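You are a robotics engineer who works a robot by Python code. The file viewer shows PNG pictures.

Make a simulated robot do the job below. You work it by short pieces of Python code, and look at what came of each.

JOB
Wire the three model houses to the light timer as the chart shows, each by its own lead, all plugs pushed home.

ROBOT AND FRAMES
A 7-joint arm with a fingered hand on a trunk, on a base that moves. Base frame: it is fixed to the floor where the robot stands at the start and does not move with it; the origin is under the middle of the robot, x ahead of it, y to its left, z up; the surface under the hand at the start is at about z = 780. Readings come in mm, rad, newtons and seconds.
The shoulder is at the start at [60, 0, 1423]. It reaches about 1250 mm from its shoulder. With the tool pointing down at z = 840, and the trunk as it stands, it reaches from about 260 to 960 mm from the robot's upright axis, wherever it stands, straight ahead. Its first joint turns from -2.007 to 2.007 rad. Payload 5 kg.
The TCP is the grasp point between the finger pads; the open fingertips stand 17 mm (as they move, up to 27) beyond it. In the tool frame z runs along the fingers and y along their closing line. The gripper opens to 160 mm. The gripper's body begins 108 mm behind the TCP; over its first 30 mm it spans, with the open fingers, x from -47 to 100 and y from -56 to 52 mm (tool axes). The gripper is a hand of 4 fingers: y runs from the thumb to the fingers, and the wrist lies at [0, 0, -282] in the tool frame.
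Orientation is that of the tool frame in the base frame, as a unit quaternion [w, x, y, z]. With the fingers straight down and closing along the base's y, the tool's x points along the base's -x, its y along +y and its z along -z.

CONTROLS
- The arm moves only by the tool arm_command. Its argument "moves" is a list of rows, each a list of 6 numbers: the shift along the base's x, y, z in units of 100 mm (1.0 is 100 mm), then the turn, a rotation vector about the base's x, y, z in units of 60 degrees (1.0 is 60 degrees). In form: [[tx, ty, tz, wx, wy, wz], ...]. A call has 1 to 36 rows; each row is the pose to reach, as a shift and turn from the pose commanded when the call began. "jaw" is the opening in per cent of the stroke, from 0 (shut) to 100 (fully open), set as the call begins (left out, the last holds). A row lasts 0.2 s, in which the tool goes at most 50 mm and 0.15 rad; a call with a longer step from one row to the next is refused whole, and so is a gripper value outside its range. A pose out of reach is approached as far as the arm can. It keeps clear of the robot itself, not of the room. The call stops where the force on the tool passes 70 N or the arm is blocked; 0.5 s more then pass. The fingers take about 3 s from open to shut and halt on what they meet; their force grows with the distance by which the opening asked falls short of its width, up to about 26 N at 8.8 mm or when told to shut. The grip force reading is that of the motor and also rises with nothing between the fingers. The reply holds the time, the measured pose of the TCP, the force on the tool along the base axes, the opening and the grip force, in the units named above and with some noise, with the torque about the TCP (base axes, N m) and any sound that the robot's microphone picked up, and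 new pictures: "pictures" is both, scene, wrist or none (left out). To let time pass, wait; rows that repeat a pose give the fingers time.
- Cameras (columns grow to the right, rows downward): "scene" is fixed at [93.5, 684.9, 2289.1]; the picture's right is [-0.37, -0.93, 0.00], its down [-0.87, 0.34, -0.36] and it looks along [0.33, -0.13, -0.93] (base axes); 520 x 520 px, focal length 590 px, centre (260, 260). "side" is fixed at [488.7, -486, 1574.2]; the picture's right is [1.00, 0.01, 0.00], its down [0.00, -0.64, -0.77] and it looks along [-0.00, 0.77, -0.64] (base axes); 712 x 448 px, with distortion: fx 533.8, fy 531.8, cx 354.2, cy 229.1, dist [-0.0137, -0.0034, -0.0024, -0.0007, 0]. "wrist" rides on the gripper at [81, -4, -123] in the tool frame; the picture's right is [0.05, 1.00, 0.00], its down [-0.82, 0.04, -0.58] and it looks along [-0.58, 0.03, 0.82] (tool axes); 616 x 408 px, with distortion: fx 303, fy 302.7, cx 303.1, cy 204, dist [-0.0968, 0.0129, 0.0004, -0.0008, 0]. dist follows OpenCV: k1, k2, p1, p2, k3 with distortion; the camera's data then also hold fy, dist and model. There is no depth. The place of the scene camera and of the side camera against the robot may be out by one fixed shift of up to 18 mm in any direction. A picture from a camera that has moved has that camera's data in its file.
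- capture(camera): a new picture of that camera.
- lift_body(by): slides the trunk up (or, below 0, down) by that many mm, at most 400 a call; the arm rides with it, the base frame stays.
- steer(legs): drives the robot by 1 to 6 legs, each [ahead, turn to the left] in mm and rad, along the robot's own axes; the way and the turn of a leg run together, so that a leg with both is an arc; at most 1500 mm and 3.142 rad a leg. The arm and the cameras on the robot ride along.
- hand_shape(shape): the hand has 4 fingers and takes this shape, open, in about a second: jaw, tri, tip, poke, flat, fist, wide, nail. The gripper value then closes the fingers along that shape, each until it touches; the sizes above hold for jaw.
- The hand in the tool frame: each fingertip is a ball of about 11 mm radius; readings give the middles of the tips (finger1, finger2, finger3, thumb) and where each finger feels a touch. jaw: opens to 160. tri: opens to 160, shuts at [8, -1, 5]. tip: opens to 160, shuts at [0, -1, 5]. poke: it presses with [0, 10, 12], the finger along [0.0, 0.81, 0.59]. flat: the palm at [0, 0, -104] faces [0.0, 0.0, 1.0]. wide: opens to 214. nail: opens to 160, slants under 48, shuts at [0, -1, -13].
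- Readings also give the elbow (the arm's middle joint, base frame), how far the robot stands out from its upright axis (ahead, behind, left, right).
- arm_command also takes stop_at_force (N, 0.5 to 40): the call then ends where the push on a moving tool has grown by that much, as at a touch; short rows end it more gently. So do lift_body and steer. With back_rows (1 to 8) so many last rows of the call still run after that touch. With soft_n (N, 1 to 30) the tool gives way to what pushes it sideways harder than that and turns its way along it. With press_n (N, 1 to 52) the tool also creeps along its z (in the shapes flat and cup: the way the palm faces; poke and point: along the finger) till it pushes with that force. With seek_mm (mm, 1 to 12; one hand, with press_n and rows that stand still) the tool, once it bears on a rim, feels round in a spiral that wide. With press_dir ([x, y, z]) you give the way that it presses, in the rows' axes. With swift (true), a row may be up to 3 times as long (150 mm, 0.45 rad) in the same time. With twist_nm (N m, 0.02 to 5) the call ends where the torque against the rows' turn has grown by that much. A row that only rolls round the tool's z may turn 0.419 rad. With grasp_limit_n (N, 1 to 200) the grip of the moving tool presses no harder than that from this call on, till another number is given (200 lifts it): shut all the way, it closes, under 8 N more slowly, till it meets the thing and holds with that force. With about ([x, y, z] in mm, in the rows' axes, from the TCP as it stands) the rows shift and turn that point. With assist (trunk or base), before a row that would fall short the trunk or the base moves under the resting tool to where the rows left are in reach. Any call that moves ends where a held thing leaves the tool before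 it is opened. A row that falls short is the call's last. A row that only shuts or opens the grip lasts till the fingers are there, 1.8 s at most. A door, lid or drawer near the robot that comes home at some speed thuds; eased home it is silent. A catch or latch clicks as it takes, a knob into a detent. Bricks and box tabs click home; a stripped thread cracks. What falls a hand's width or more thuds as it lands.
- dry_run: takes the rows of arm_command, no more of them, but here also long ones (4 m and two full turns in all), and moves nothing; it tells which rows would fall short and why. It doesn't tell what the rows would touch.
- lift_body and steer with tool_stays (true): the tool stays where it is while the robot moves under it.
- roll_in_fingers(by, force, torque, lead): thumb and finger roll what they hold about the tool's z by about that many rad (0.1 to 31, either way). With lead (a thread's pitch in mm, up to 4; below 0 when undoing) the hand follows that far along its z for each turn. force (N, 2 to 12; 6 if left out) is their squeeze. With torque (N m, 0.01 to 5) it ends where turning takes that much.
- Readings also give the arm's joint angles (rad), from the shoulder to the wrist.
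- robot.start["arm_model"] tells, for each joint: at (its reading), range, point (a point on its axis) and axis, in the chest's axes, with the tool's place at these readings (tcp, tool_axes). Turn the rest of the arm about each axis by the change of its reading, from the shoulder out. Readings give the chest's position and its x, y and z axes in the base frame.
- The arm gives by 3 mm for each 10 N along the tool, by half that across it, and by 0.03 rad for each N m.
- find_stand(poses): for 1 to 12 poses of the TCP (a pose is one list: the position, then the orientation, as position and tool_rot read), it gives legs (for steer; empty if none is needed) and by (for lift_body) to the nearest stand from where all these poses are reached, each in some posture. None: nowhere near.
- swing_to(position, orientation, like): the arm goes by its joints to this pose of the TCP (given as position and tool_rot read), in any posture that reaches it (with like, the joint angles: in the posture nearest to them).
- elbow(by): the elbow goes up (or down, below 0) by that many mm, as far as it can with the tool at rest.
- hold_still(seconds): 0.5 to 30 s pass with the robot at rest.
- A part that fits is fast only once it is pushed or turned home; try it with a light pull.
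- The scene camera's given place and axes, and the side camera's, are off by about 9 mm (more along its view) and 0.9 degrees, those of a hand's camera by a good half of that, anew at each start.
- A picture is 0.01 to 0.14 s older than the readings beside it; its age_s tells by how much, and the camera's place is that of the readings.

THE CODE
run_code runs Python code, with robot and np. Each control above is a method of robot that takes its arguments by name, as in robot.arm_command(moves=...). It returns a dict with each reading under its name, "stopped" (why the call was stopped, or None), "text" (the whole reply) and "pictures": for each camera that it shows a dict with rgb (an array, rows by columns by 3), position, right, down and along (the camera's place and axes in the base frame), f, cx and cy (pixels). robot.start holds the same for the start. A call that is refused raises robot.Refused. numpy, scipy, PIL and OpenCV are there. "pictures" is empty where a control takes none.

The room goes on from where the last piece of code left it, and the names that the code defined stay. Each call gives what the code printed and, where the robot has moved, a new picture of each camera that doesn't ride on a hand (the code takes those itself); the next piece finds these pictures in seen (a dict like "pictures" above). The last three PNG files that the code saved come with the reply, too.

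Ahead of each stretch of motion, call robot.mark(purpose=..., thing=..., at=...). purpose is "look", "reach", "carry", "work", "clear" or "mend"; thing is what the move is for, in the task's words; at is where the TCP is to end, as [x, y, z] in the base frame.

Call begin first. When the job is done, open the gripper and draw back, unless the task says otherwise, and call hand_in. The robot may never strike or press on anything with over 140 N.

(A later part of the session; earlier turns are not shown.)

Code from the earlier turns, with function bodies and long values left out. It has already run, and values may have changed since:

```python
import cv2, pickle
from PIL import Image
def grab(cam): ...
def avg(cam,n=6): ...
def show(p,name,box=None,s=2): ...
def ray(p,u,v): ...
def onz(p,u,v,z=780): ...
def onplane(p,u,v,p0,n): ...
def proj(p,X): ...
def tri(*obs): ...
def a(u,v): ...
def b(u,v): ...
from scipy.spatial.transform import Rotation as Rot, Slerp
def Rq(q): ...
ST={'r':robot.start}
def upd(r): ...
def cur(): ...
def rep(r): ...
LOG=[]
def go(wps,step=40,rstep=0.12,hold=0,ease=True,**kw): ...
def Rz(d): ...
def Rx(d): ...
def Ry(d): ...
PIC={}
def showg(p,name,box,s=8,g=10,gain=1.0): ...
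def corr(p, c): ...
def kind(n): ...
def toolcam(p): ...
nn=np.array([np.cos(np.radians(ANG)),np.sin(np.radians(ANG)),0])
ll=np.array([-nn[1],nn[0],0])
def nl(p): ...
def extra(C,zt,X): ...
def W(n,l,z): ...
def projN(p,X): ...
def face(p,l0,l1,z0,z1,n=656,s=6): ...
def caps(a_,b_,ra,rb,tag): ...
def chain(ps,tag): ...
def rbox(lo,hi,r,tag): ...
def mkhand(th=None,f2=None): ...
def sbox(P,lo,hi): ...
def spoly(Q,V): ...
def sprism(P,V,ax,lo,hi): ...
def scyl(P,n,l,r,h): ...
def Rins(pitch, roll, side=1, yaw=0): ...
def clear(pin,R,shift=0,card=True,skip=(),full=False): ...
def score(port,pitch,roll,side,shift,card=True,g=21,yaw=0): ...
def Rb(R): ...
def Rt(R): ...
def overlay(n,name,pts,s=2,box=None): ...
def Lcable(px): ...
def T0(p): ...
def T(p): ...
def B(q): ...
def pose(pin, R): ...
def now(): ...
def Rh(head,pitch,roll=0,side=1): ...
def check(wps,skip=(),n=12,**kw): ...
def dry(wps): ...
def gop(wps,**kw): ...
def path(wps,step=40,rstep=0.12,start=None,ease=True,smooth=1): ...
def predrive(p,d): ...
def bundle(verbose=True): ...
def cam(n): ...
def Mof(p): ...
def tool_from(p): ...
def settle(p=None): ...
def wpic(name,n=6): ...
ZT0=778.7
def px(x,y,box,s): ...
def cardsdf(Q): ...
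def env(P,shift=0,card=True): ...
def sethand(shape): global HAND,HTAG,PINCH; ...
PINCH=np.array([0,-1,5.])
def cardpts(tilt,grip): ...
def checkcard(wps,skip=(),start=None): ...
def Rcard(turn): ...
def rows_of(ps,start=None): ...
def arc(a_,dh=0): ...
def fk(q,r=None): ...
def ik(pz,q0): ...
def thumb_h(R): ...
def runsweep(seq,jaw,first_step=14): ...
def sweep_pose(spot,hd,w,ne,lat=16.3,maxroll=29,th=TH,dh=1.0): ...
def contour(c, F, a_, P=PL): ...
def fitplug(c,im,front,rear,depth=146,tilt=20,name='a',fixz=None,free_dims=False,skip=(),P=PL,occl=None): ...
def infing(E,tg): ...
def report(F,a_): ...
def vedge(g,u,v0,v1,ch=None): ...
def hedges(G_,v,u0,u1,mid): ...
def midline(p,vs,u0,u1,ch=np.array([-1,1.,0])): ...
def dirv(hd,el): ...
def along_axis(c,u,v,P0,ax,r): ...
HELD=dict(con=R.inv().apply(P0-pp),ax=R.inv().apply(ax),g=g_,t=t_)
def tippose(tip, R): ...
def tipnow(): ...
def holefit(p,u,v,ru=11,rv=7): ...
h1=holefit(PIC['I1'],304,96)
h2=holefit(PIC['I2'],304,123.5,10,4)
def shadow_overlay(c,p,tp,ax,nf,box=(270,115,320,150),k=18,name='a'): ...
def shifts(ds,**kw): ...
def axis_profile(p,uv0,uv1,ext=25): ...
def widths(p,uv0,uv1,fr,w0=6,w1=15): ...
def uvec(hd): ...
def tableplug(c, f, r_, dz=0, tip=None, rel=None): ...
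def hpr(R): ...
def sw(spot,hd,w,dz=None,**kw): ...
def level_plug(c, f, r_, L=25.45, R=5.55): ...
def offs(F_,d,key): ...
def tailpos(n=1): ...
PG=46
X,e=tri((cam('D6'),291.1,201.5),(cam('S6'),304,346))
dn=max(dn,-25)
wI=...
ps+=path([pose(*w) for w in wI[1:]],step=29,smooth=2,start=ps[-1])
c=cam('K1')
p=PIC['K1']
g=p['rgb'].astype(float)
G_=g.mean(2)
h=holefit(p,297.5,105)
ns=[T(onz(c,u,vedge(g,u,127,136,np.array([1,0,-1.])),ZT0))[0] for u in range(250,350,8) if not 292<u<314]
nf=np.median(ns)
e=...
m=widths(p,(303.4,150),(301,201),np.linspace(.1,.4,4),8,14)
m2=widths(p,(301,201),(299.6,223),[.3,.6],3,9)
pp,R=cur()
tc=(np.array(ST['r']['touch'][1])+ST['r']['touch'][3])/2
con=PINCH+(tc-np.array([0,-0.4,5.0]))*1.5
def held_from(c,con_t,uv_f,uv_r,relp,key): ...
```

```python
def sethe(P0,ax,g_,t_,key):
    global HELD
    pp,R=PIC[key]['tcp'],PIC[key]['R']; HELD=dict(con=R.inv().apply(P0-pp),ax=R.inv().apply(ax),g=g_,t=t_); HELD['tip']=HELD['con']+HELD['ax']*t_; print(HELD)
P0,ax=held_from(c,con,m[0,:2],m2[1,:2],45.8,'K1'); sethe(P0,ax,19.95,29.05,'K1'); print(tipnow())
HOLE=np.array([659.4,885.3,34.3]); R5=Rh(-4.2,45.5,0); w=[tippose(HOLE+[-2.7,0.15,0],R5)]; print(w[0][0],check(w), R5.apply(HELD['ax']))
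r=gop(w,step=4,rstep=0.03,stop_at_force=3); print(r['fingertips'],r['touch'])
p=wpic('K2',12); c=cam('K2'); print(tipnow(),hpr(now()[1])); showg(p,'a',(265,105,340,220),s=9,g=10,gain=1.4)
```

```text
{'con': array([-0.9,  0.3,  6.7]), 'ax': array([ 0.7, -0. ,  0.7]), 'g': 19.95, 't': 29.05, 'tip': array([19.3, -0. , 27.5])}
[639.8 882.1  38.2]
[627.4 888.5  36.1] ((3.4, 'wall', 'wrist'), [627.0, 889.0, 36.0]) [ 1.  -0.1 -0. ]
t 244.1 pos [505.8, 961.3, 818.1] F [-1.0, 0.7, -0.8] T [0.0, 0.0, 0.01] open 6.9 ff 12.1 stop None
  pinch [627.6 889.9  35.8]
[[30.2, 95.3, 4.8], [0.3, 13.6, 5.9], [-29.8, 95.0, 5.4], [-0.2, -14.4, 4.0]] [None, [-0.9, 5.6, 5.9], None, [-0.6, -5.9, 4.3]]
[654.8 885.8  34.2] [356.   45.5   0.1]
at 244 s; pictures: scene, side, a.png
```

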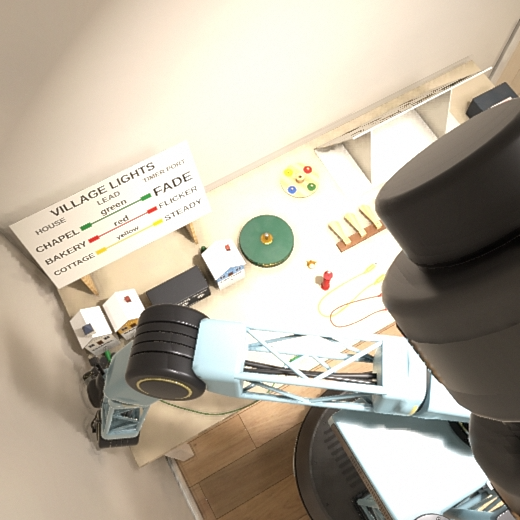

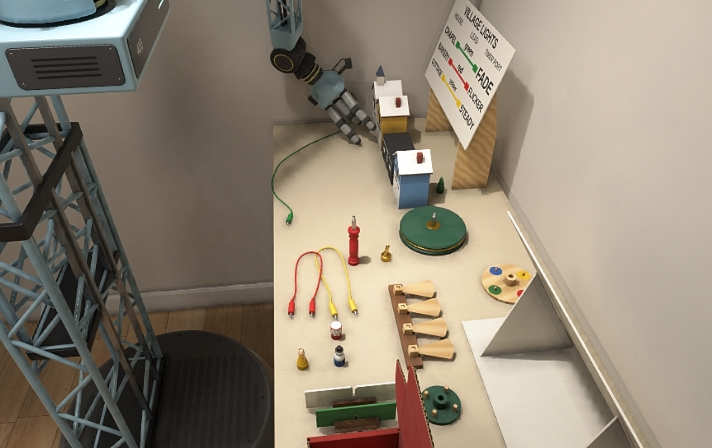

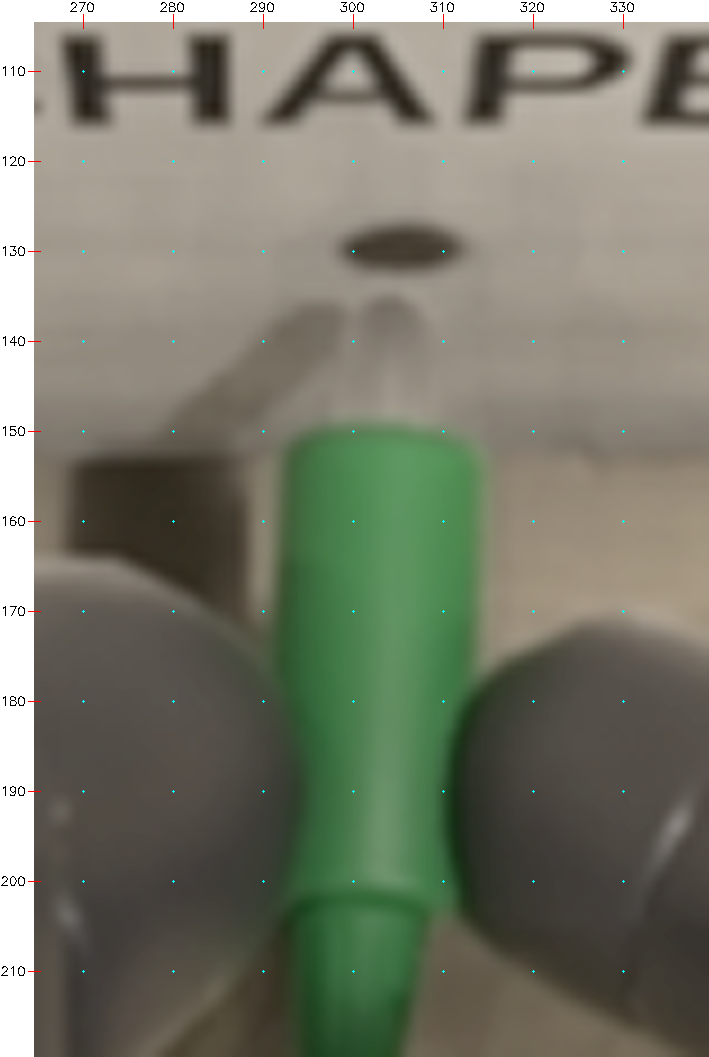

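```python
g=p['rgb'].astype(float); h3=holefit(p,305.5,129.6,10,4); print(h3)
ns=[T(onz(c,u,vedge(g,u,149,157,np.array([1,0,-1.])),ZT0))[0] for u in list(range(252,266,5))+list(range(320,356,6))]; print(np.round(ns,1)); nf=np.median(ns)
H_=T(onplane(c,*h3[:2],B((nf,0,0)),nn)); print('hole',H_,'tip',tipnow(),H_-tipnow(),proj(c,B(tipnow())))
print('tri',T(tri((c,*h3[:2]),(cam('K1'),*h[:2]))[0]))
shadow_overlay(c,p,B(tipnow()),cur()[1].apply(HELD['ax']),nf,box=(272,120,322,157))
for i in range(4): t_,R_=tool_from(grab('wrist')); print(T(t_+R_.apply(HELD['tip'])).round(2).tolist())
```

```text
(np.float64(305.3303241870483), np.float64(129.71508187235335), np.float64(13.768265396695353), np.float64(5.481832993017623))
[658.5 658.5 658.6 658.3 658.1 658.  658.2 658.4 658.5]
hole [658.4 884.8  34.4] tip [654.8 885.8  34.2] [ 3.6 -0.9  0.1] [303.7 136.5]
tri [653.2 885.6  46. ]
[654.76, 885.77, 34.21]
[654.76, 885.77, 34.21]
[654.76, 885.77, 34.21]
[654.76, 885.77, 34.21]
at 244 s; pictures: a.png
```

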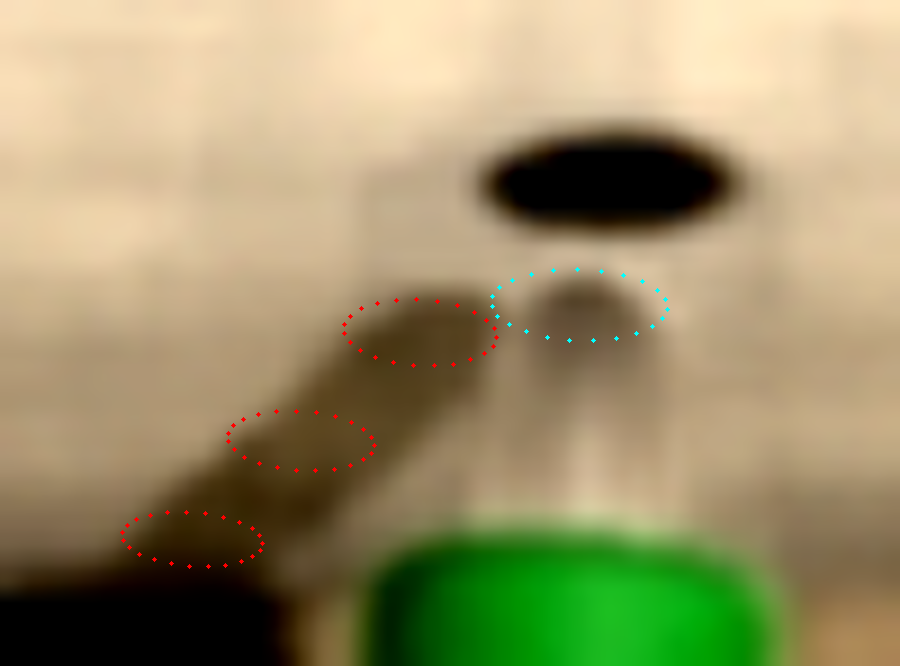

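```python
robot.mark(purpose="work",thing="push the green plug home in the CHAPEL port",at=[float(x) for x in cur()[0]+13*nn])
t0_=tipnow()
ds=[(1,-0.7,0.3)]+[(x,-0.7,0.3) for x in np.arange(2,13.1,1.0)]
r=shifts(ds,stop_at_force=2.5); print(r['text'][-400:])
p=wpic('K3',10); c=cam('K3'); print(tipnow()-t0_); showg(p,'a',(265,105,340,220),s=9,g=10,gain=1.4); show(p,'w')
```

```text
t 245.9 pos [510.0, 960.4, 818.8] F [-0.7, 0.9, -0.4] T [-0.02, 0.0, 0.0] open 7.0 ff 11.6 stop stopped in row 6: the force on the tool changed by as much as was asked; the commanded pose now lies on the row's line, as far along as the tool got
  F(n,l,h) [-0.6  1.  -0.4] None [None, [-0.3, 7.1, 6.7], None, [-1.4, -4.9, 5.4]] [30.2, 95.3, 4.8]
unk travel left (down, up): [-781.0, 209.0]
robot x, y, heading: [-1.3, 313.1, 0.136]
stands out: [630.0, 310.0, 650.0, 350.0]
chest position: [0.5, 314.1, 1424.8]
chest axes: [[0.9902, 0.1396, 0.0], [-0.1396, 0.9902, -0.0004], [-0.0001, 0.0004, 1.0]]
stopped in row 6: the force on the tool changed by as much as was asked; the commanded pose now lies on the row's line, as far along as the tool got
[ 5.6 -0.8 -0.5]
at 246 s; pictures: scene, side, a.png, w.png
```

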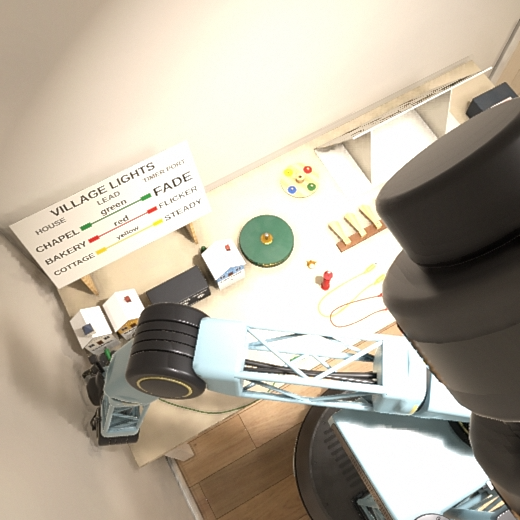

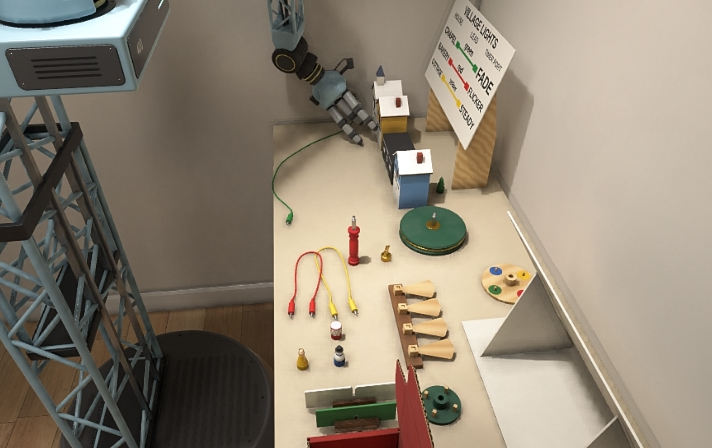

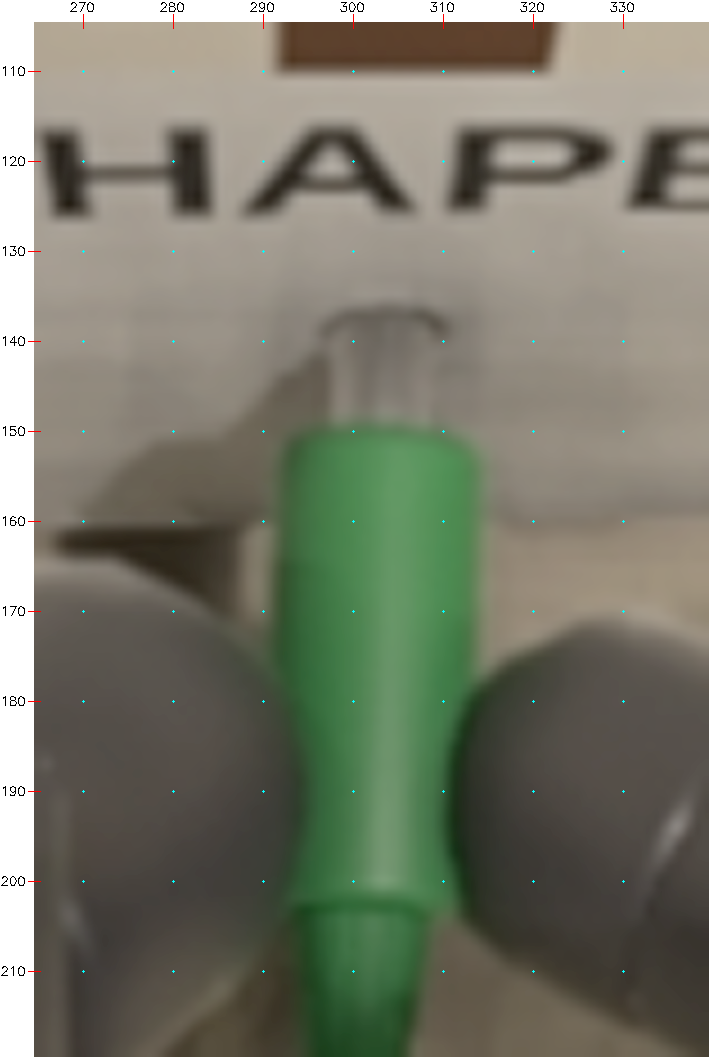

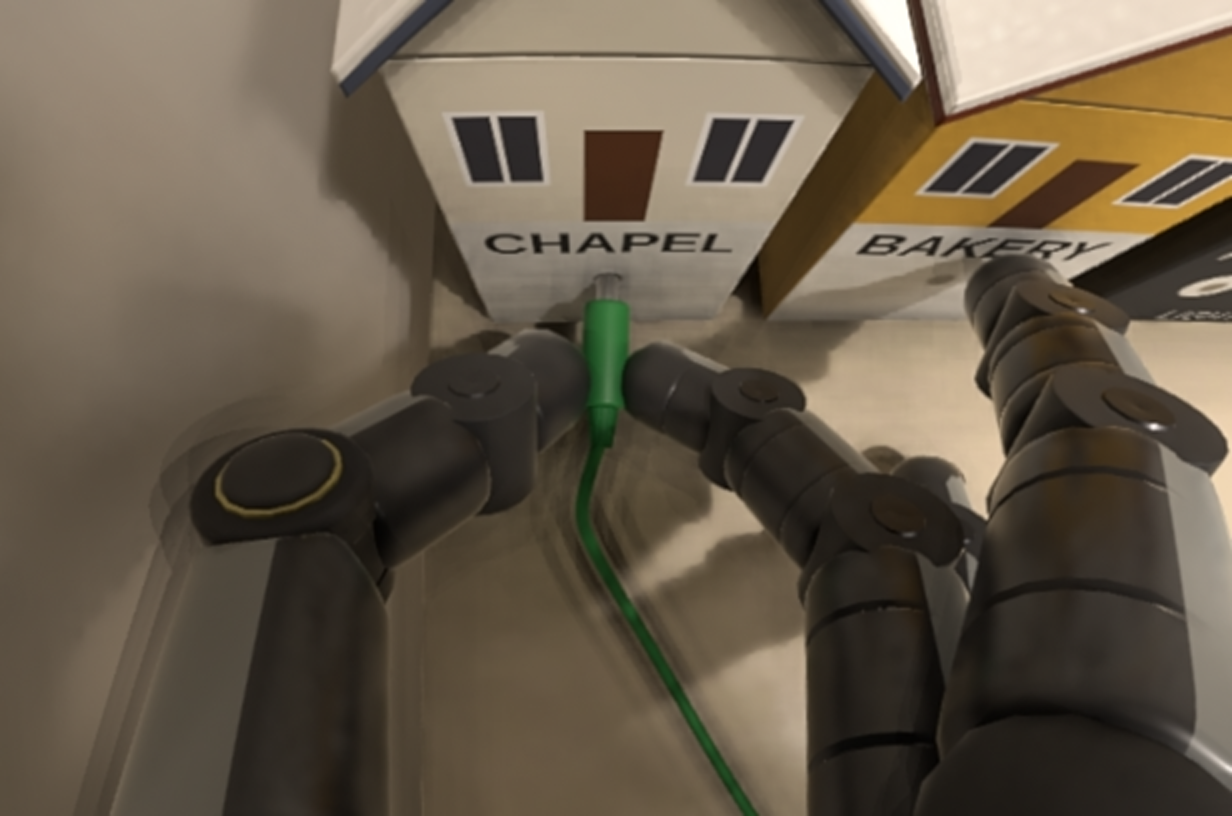

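```python
ds=[(x,0,0) for x in np.arange(1,10.1,1.0)]
r=shifts(ds,stop_at_force=7); print(r['text'][-200:])
p=wpic('K4',10); c=cam('K4'); print(tipnow()-t0_); showg(p,'a',(265,105,340,220),s=9,g=10,gain=1.4); show(p,'w')
```

```text
t 248.2 pos [512.9, 960.9, 819.0] F [-3.6, -0.3, 1.1] T [-0.01, 0.01, -0.02] open 7.1 ff 11.6 stop stopped in row 9: the force on the tool changed by as much as was asked; the commanded pose now lies on the row's line, as far along as the tool got
  F(n,l,h) [-3.6  0.2  1.1] None [None, [-0.3, 7.1, 5.7], None, [-0.6, -5.1, 4.8]] [30.2, 95.3, 4.8]
[-0.1393, 0.9903, -0.0004], [-0.0001, 0.0004, 1.0]]
stopped in row 9: the force on the tool changed by as much as was asked; the commanded pose now lies on the row's line, as far along as the tool got
[ 8.2 -0.9  0.4]
at 248 s; pictures: scene, side, a.png, w.png
```

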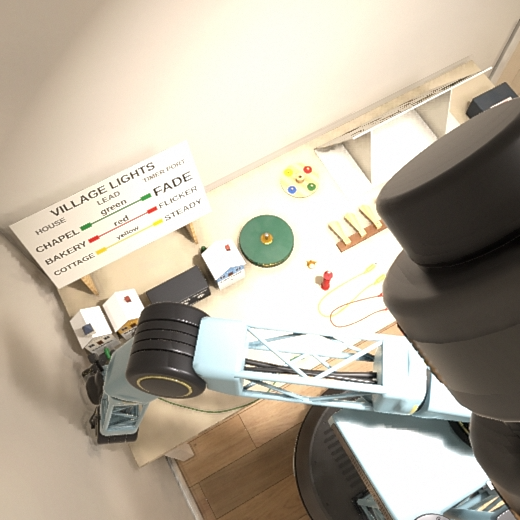

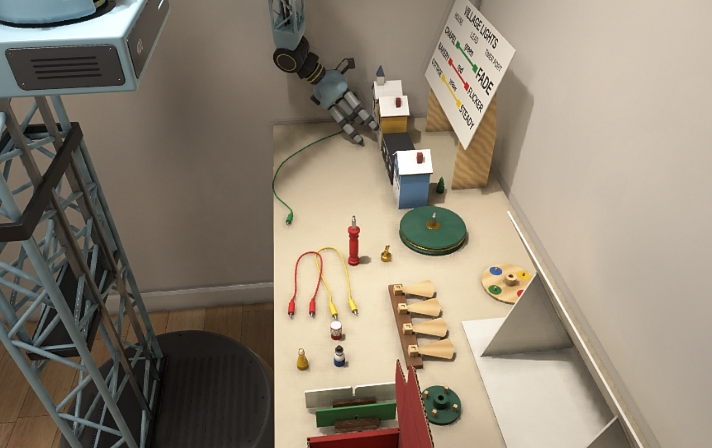

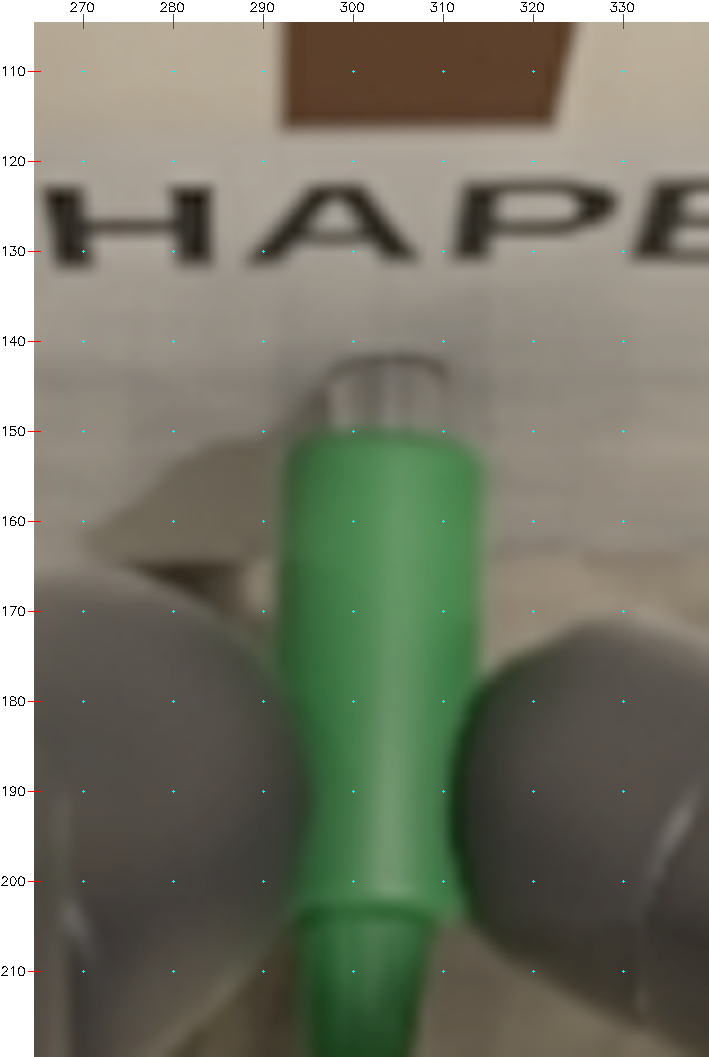

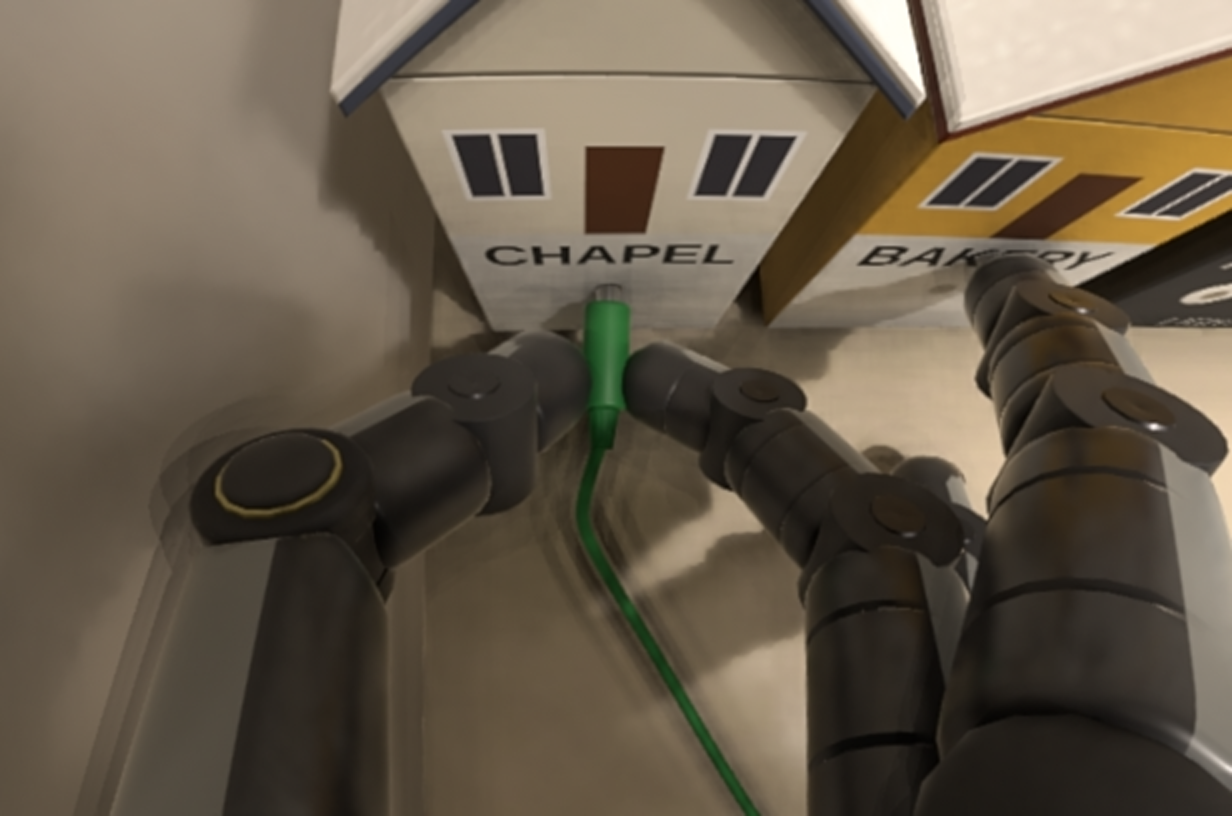

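```python
PIC['S7']=avg('scene',8); cs=cam('S7'); x0,y0,x1,y1=60,330,190,470; k=7
v=cv2.resize(PIC['S7']['rgb'][y0:y1,x0:x1],None,fx=k,fy=k,interpolation=cv2.INTER_CUBIC); v=(255*(v/255.)**0.7).astype(np.uint8)
pp,R=cur(); wc=pp+R.apply([0,0,-282]); print(T(wc))
def dot(X,col,r=3): u=proj(cs,X); cv2.circle(v,(int((u[0]-x0+.5)*k),int((u[1]-y0+.5)*k)),r,col,-1)
dot(wc,(255,0,0),5)
for l in (40,50,58):
    for dn in range(-50,51,10): dot(wc+l*ll+dn*nn,(255,255,0) if l!=50 else (0,255,255),2)
for n_ in range(380,660,12): dot(B((n_,964,T(wc)[2])),(255,0,255),2); dot(B((n_,942,0)),(0,255,0),2)
Image.fromarray(v).save('a.png')
g=p['rgb'].astype(float); ns=[T(onz(c,u,vedge(g,u,160,168,np.array([1,0,-1.])),ZT0))[0] for u in range(320,356,6)]; nf=np.median(ns); print(np.round(ns,1),tipnow(),'gap',nf-(tipnow()[0]-9.1-0.4))
pin,R=now(); print([pin+R.apply(np.array(t)-PINCH) for t in ST['r']['fingertips']])
```

```text
[429.4 901.5 238.1]
[659.2 659.  658.7 659.2 659.1 659. ] [662.9 884.9  34.6] gap 5.660100523988035
[array([647.7, 790.4,  58.4]), array([633.3, 873.3,  36.3]), array([606.2, 793.6,  15.3]), array([633.5, 901.4,  37.2])]
at 248 s; pictures: a.png
```

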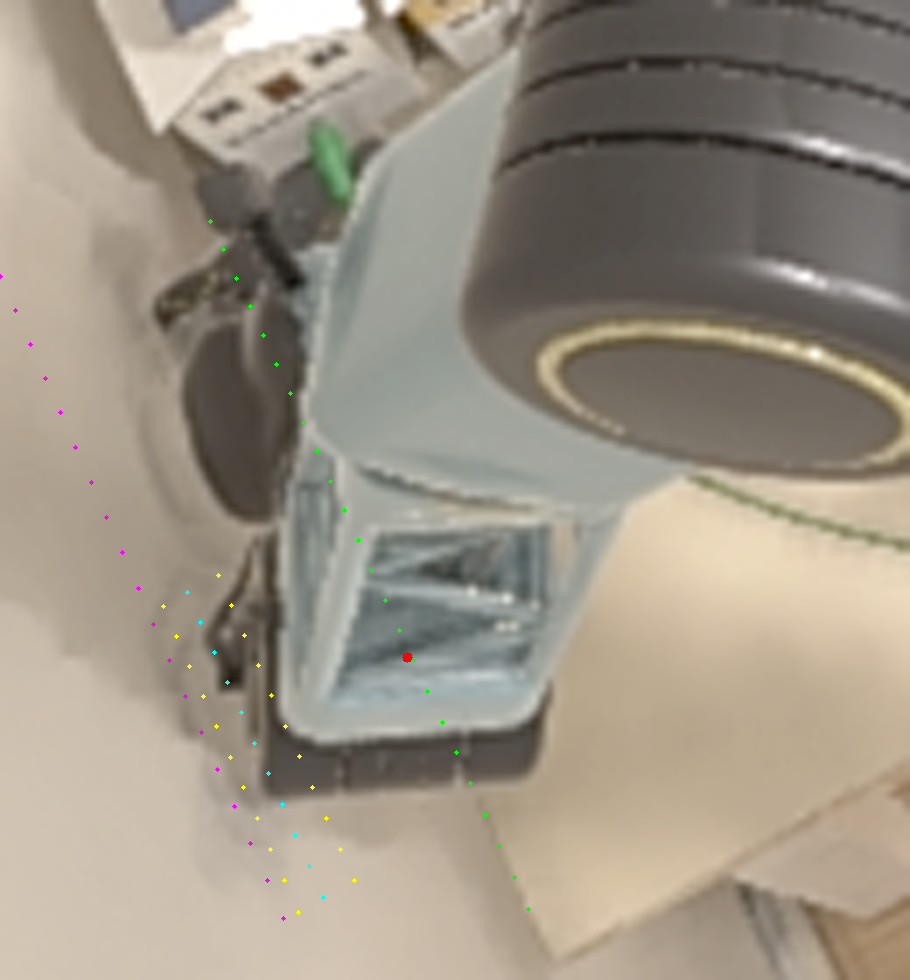

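```python
def relrows(items):
    # items: (shift of the pinch in table axes, rotation in table axes)
    pin,R=now(); return rows_of([pose(pin+np.array(d,float),Q*R) for d,Q in items])
def run(rows,**kw):
    r=upd(robot.arm_command(moves=rows,**kw)); rep(r); Fn=np.array(r.get('mean force') or r['wrist_force']); print('  F(n,l,h)',np.array([Fn@nn,Fn@ll,Fn[2]]),r.get('touch'),r['fingertips'][0],{k:r[k] for k in r if 'sound' in k or 'heard' in k}); LOG.append(r); return r
pin,R=now(); x=hpr(R); Q=Rh(x[0]-2.5,x[1],x[2]-0.8)*R.inv(); sl=Slerp([0,1],Rot.concatenate([Rot.identity(),Q]))
it=[((0.5*i,-0.5*i,0),sl(i/3)) for i in(1,2,3)]+[((x_,-1.5,0),Q) for x_ in np.arange(2.5,14.6,1.2)]
r=run(relrows(it),stop_at_force=13); print(r['text'][-330:])
p=wpic('K5',10); c=cam('K5'); print(tipnow()-t0_,hpr(now()[1])); showg(p,'a',(265,105,340,220),s=9,g=10,gain=1.4); show(p,'w')
```

```text
t 251.7 pos [519.0, 960.2, 819.7] F [-5.4, 0.9, 0.9] T [0.02, 0.0, -0.06] open 7.5 ff 12.4 stop stopped in row 14: the force on the tool changed by as much as was asked; the commanded pose now lies on the row's line, as far along as the tool got
  F(n,l,h) [-5.2  1.6  0.9] [[36.8, 93.7, 10.7], [-1.2, 7.2, 5.8], None, [-0.2, -4.7, 6.8]] [30.2, 95.3, 4.8] {'heard': 'snap'}
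stands out: [634.0, 310.0, 659.0, 350.0]
chest position: [0.3, 314.1, 1424.8]
chest axes: [[0.9903, 0.1391, 0.0002], [-0.1391, 0.9903, -0.0004], [-0.0002, 0.0004, 1.0]]
heard: snap
stopped in row 14: the force on the tool changed by as much as was asked; the commanded pose now lies on the row's line, as far along as the tool got
[14.  -3.4  1.4] [353.2  45.1  -0.6]
at 252 s; pictures: scene, side, a.png, w.png
```

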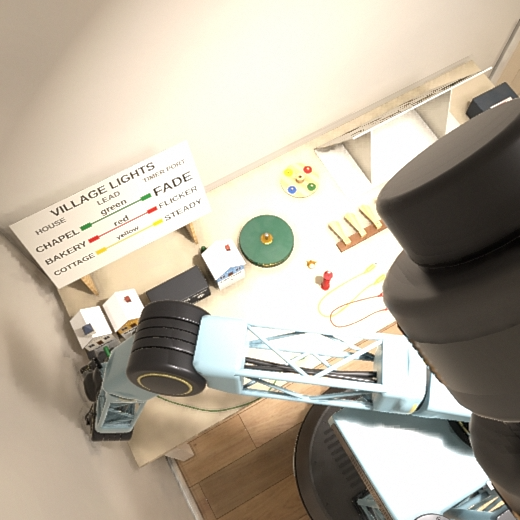

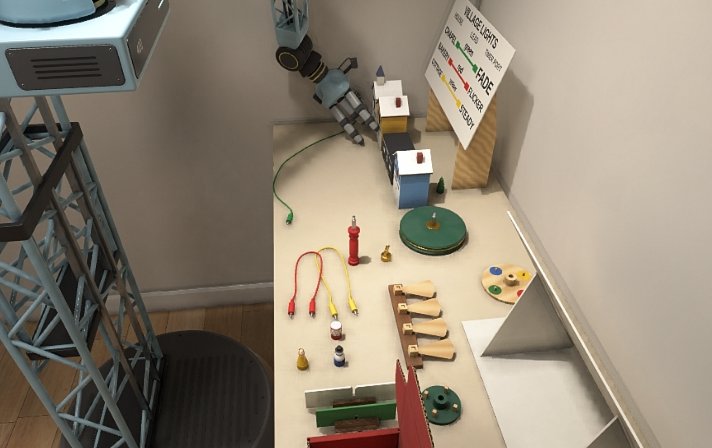

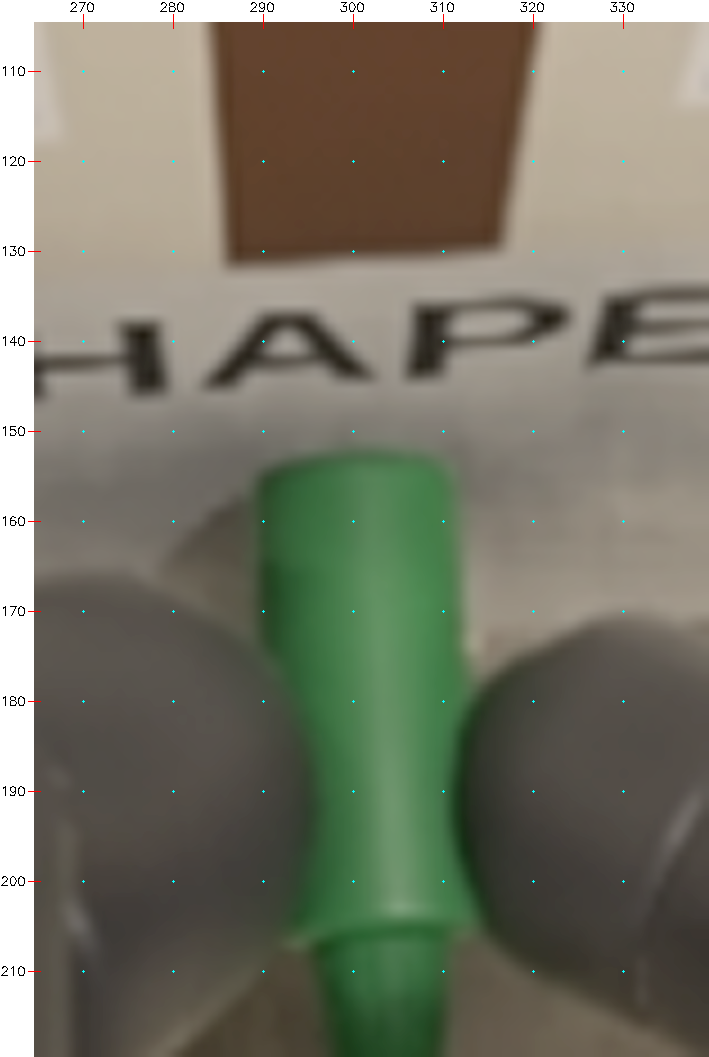

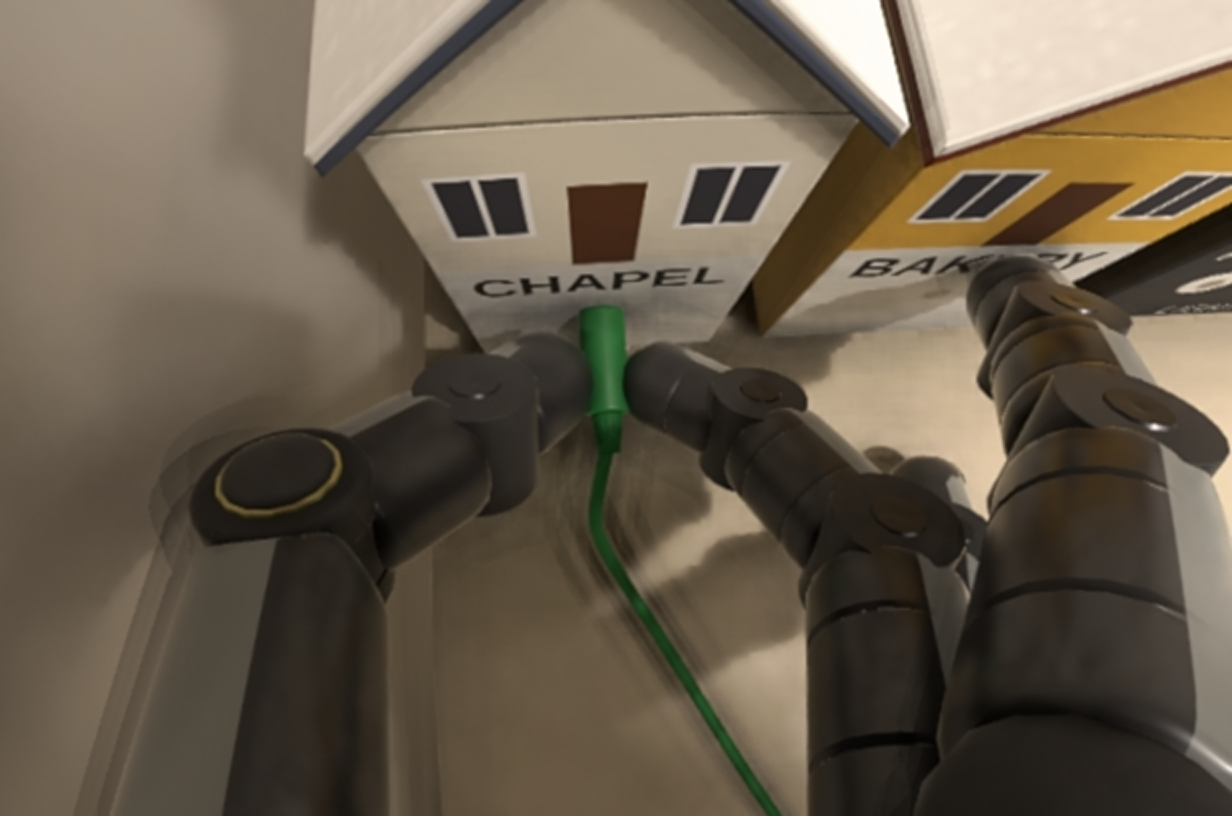

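```python
robot.mark(purpose="work",thing="light pull on the green plug in the CHAPEL port",at=[float(x) for x in cur()[0]-2*nn])
it=[((-x_,0,0),Rot.identity()) for x_ in (1.2,2.4,3.3,4.0,4.0,4.0,4.0)]
r=run(relrows(it),stop_at_force=8)
p=wpic('K6',8); print(tipnow()-t0_); showg(p,'a',(265,105,340,220),s=9,g=10,gain=1.4)
```

```text
t 253.3 pos [518.1, 959.9, 819.7] F [2.7, 2.0, 1.0] T [0.06, -0.01, 0.02] open 7.1 ff 12.3 stop None
  F(n,l,h) [2.4 2.2 2.2] [None, [-1.0, 6.0, 5.7], None, [0.2, -5.5, 6.4]] [30.2, 95.3, 4.8] {}
[13.1 -3.9  0.6]
at 253 s; pictures: scene, side, a.png
```

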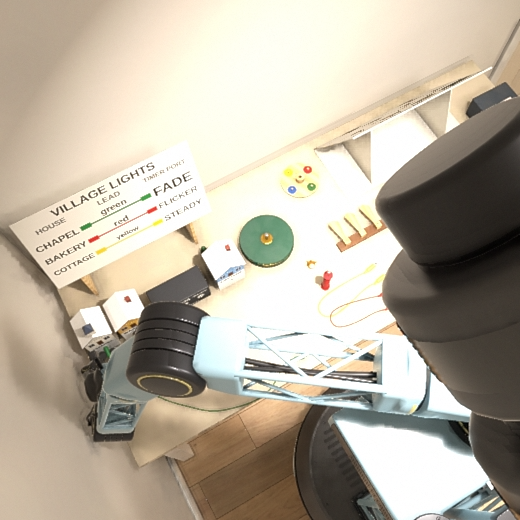

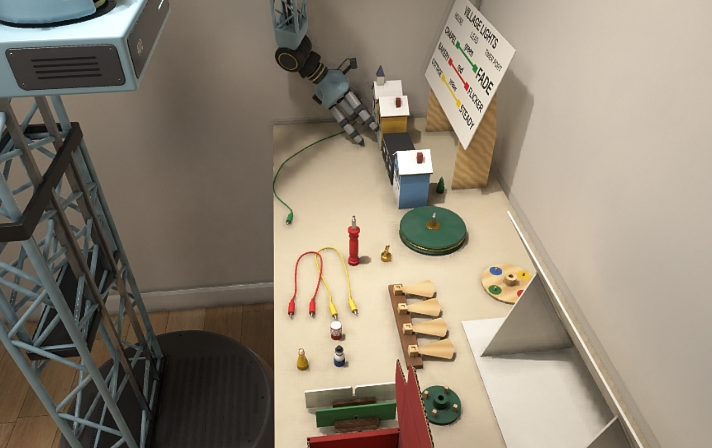

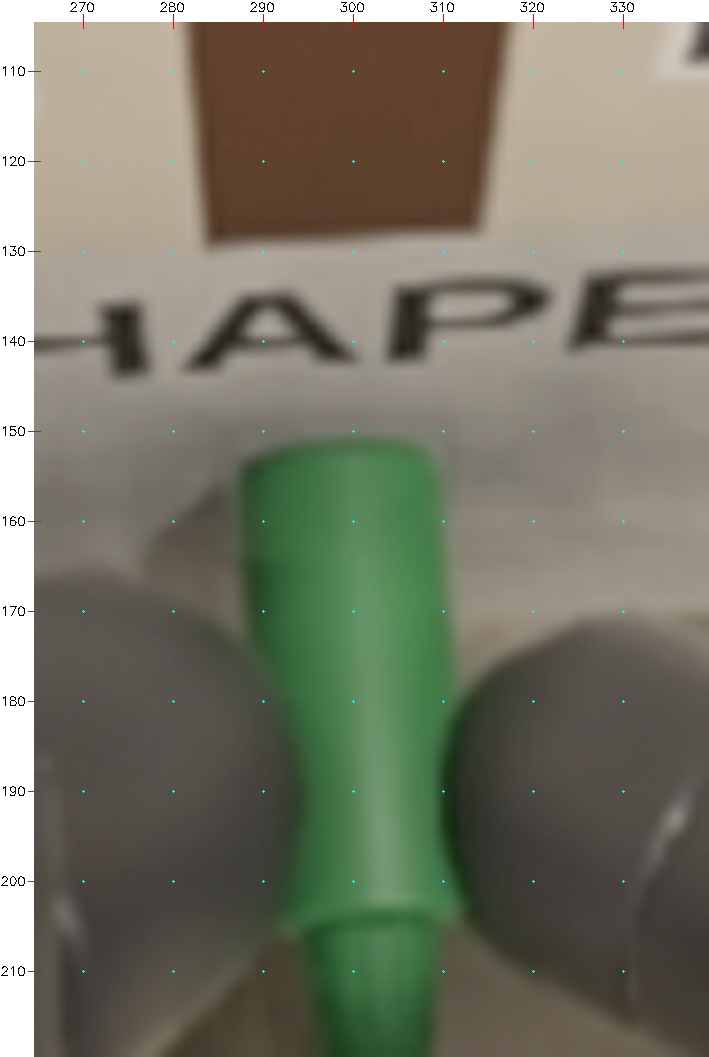

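```python
PIC['D7']=avg('side',6); showg(PIC['D7'],'a',(255,165,315,235),s=12,g=10)
```

```text
at 253 s; pictures: a.png
```

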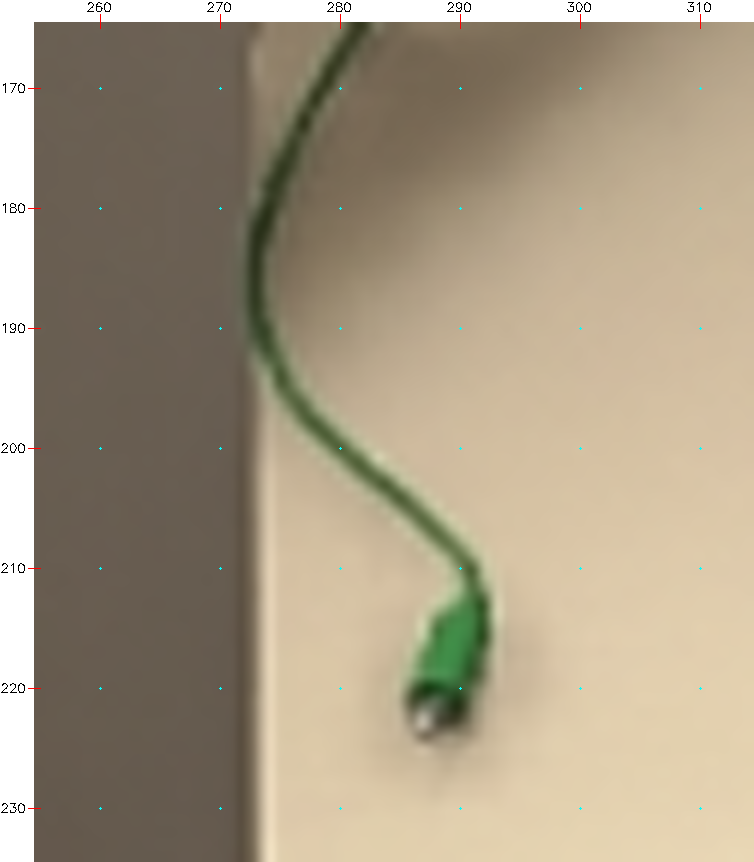

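```python
a,b=[T(onz(cam('D7'),*uv,ZT0+5.7)) for uv in[(290.3,215),(288,221.8)]]; print(a,b,np.degrees(np.arctan2(*(b-a)[[1,0]]))%360)
pin,R=now(); x=hpr(R); sp=a+(b-a)*0.2
robot.mark(purpose='clear',thing='green plug in the CHAPEL port',at=[float(v) for v in pose(pin+[-22,-6,36],Rh(357,45))[0]])
ps=[pose(pin+[0.8,0.5,0.5],R)]*2+path([pose(pin+[-5,0,12],Rh(x[0]+1,45,x[2])),pose(pin+[-24,-6,38],Rh(357,45))],step=14,start=(cur()),ease=False)
r=run(rows_of(ps),jaw=13,stop_at_force=10)
if not r['stopped']:
    wJ=[((520,720,115),Rh(320,47,0)),((412,520,85),Rh(275,50,-2)),((sp[0]+1,sp[1],42),Rh(262,50,-2))]; print(check(wJ))
    robot.mark(purpose='reach',thing='green lead, second plug',at=[float(v) for v in pose((358,475,7),Rh(250,50,-30))[0]])
    r=gop(wJ,step=36,hold=1); print(r['joint angles'])
    p=wpic('M1',6); print(now()[0]); show(p,'w',s=2); showg(p,'a',(235,115,375,265),7)
```

```text
[400.6 478.9   5.7] [394.5 453.6   5.7] 256.5935823918106
t 256.1 pos [494.1, 950.2, 855.2] F [-0.5, -0.1, -0.1] T [-0.01, -0.02, 0.0] open 19.5 ff 0.1 stop None
  F(n,l,h) [-0.5 -0.  -0.1] None [30.5, 123.8, -15.4] {}
((17.9, 'wall', 'wrist'), [609.0, 871.0, 75.0])
t 259.5 pos [334.6, 524.0, 827.8] F [0.2, 1.0, -0.1] T [0.0, 0.01, -0.01] open 19.4 ff 0.1 stop None
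  pinch [398.9 473.2  45.8]
[-0.595, 1.422, 0.26, 1.847, -0.991, 1.002, -1.211]
[398.1 474.   45.2]
at 260 s; pictures: scene, side, w.png, a.png
```

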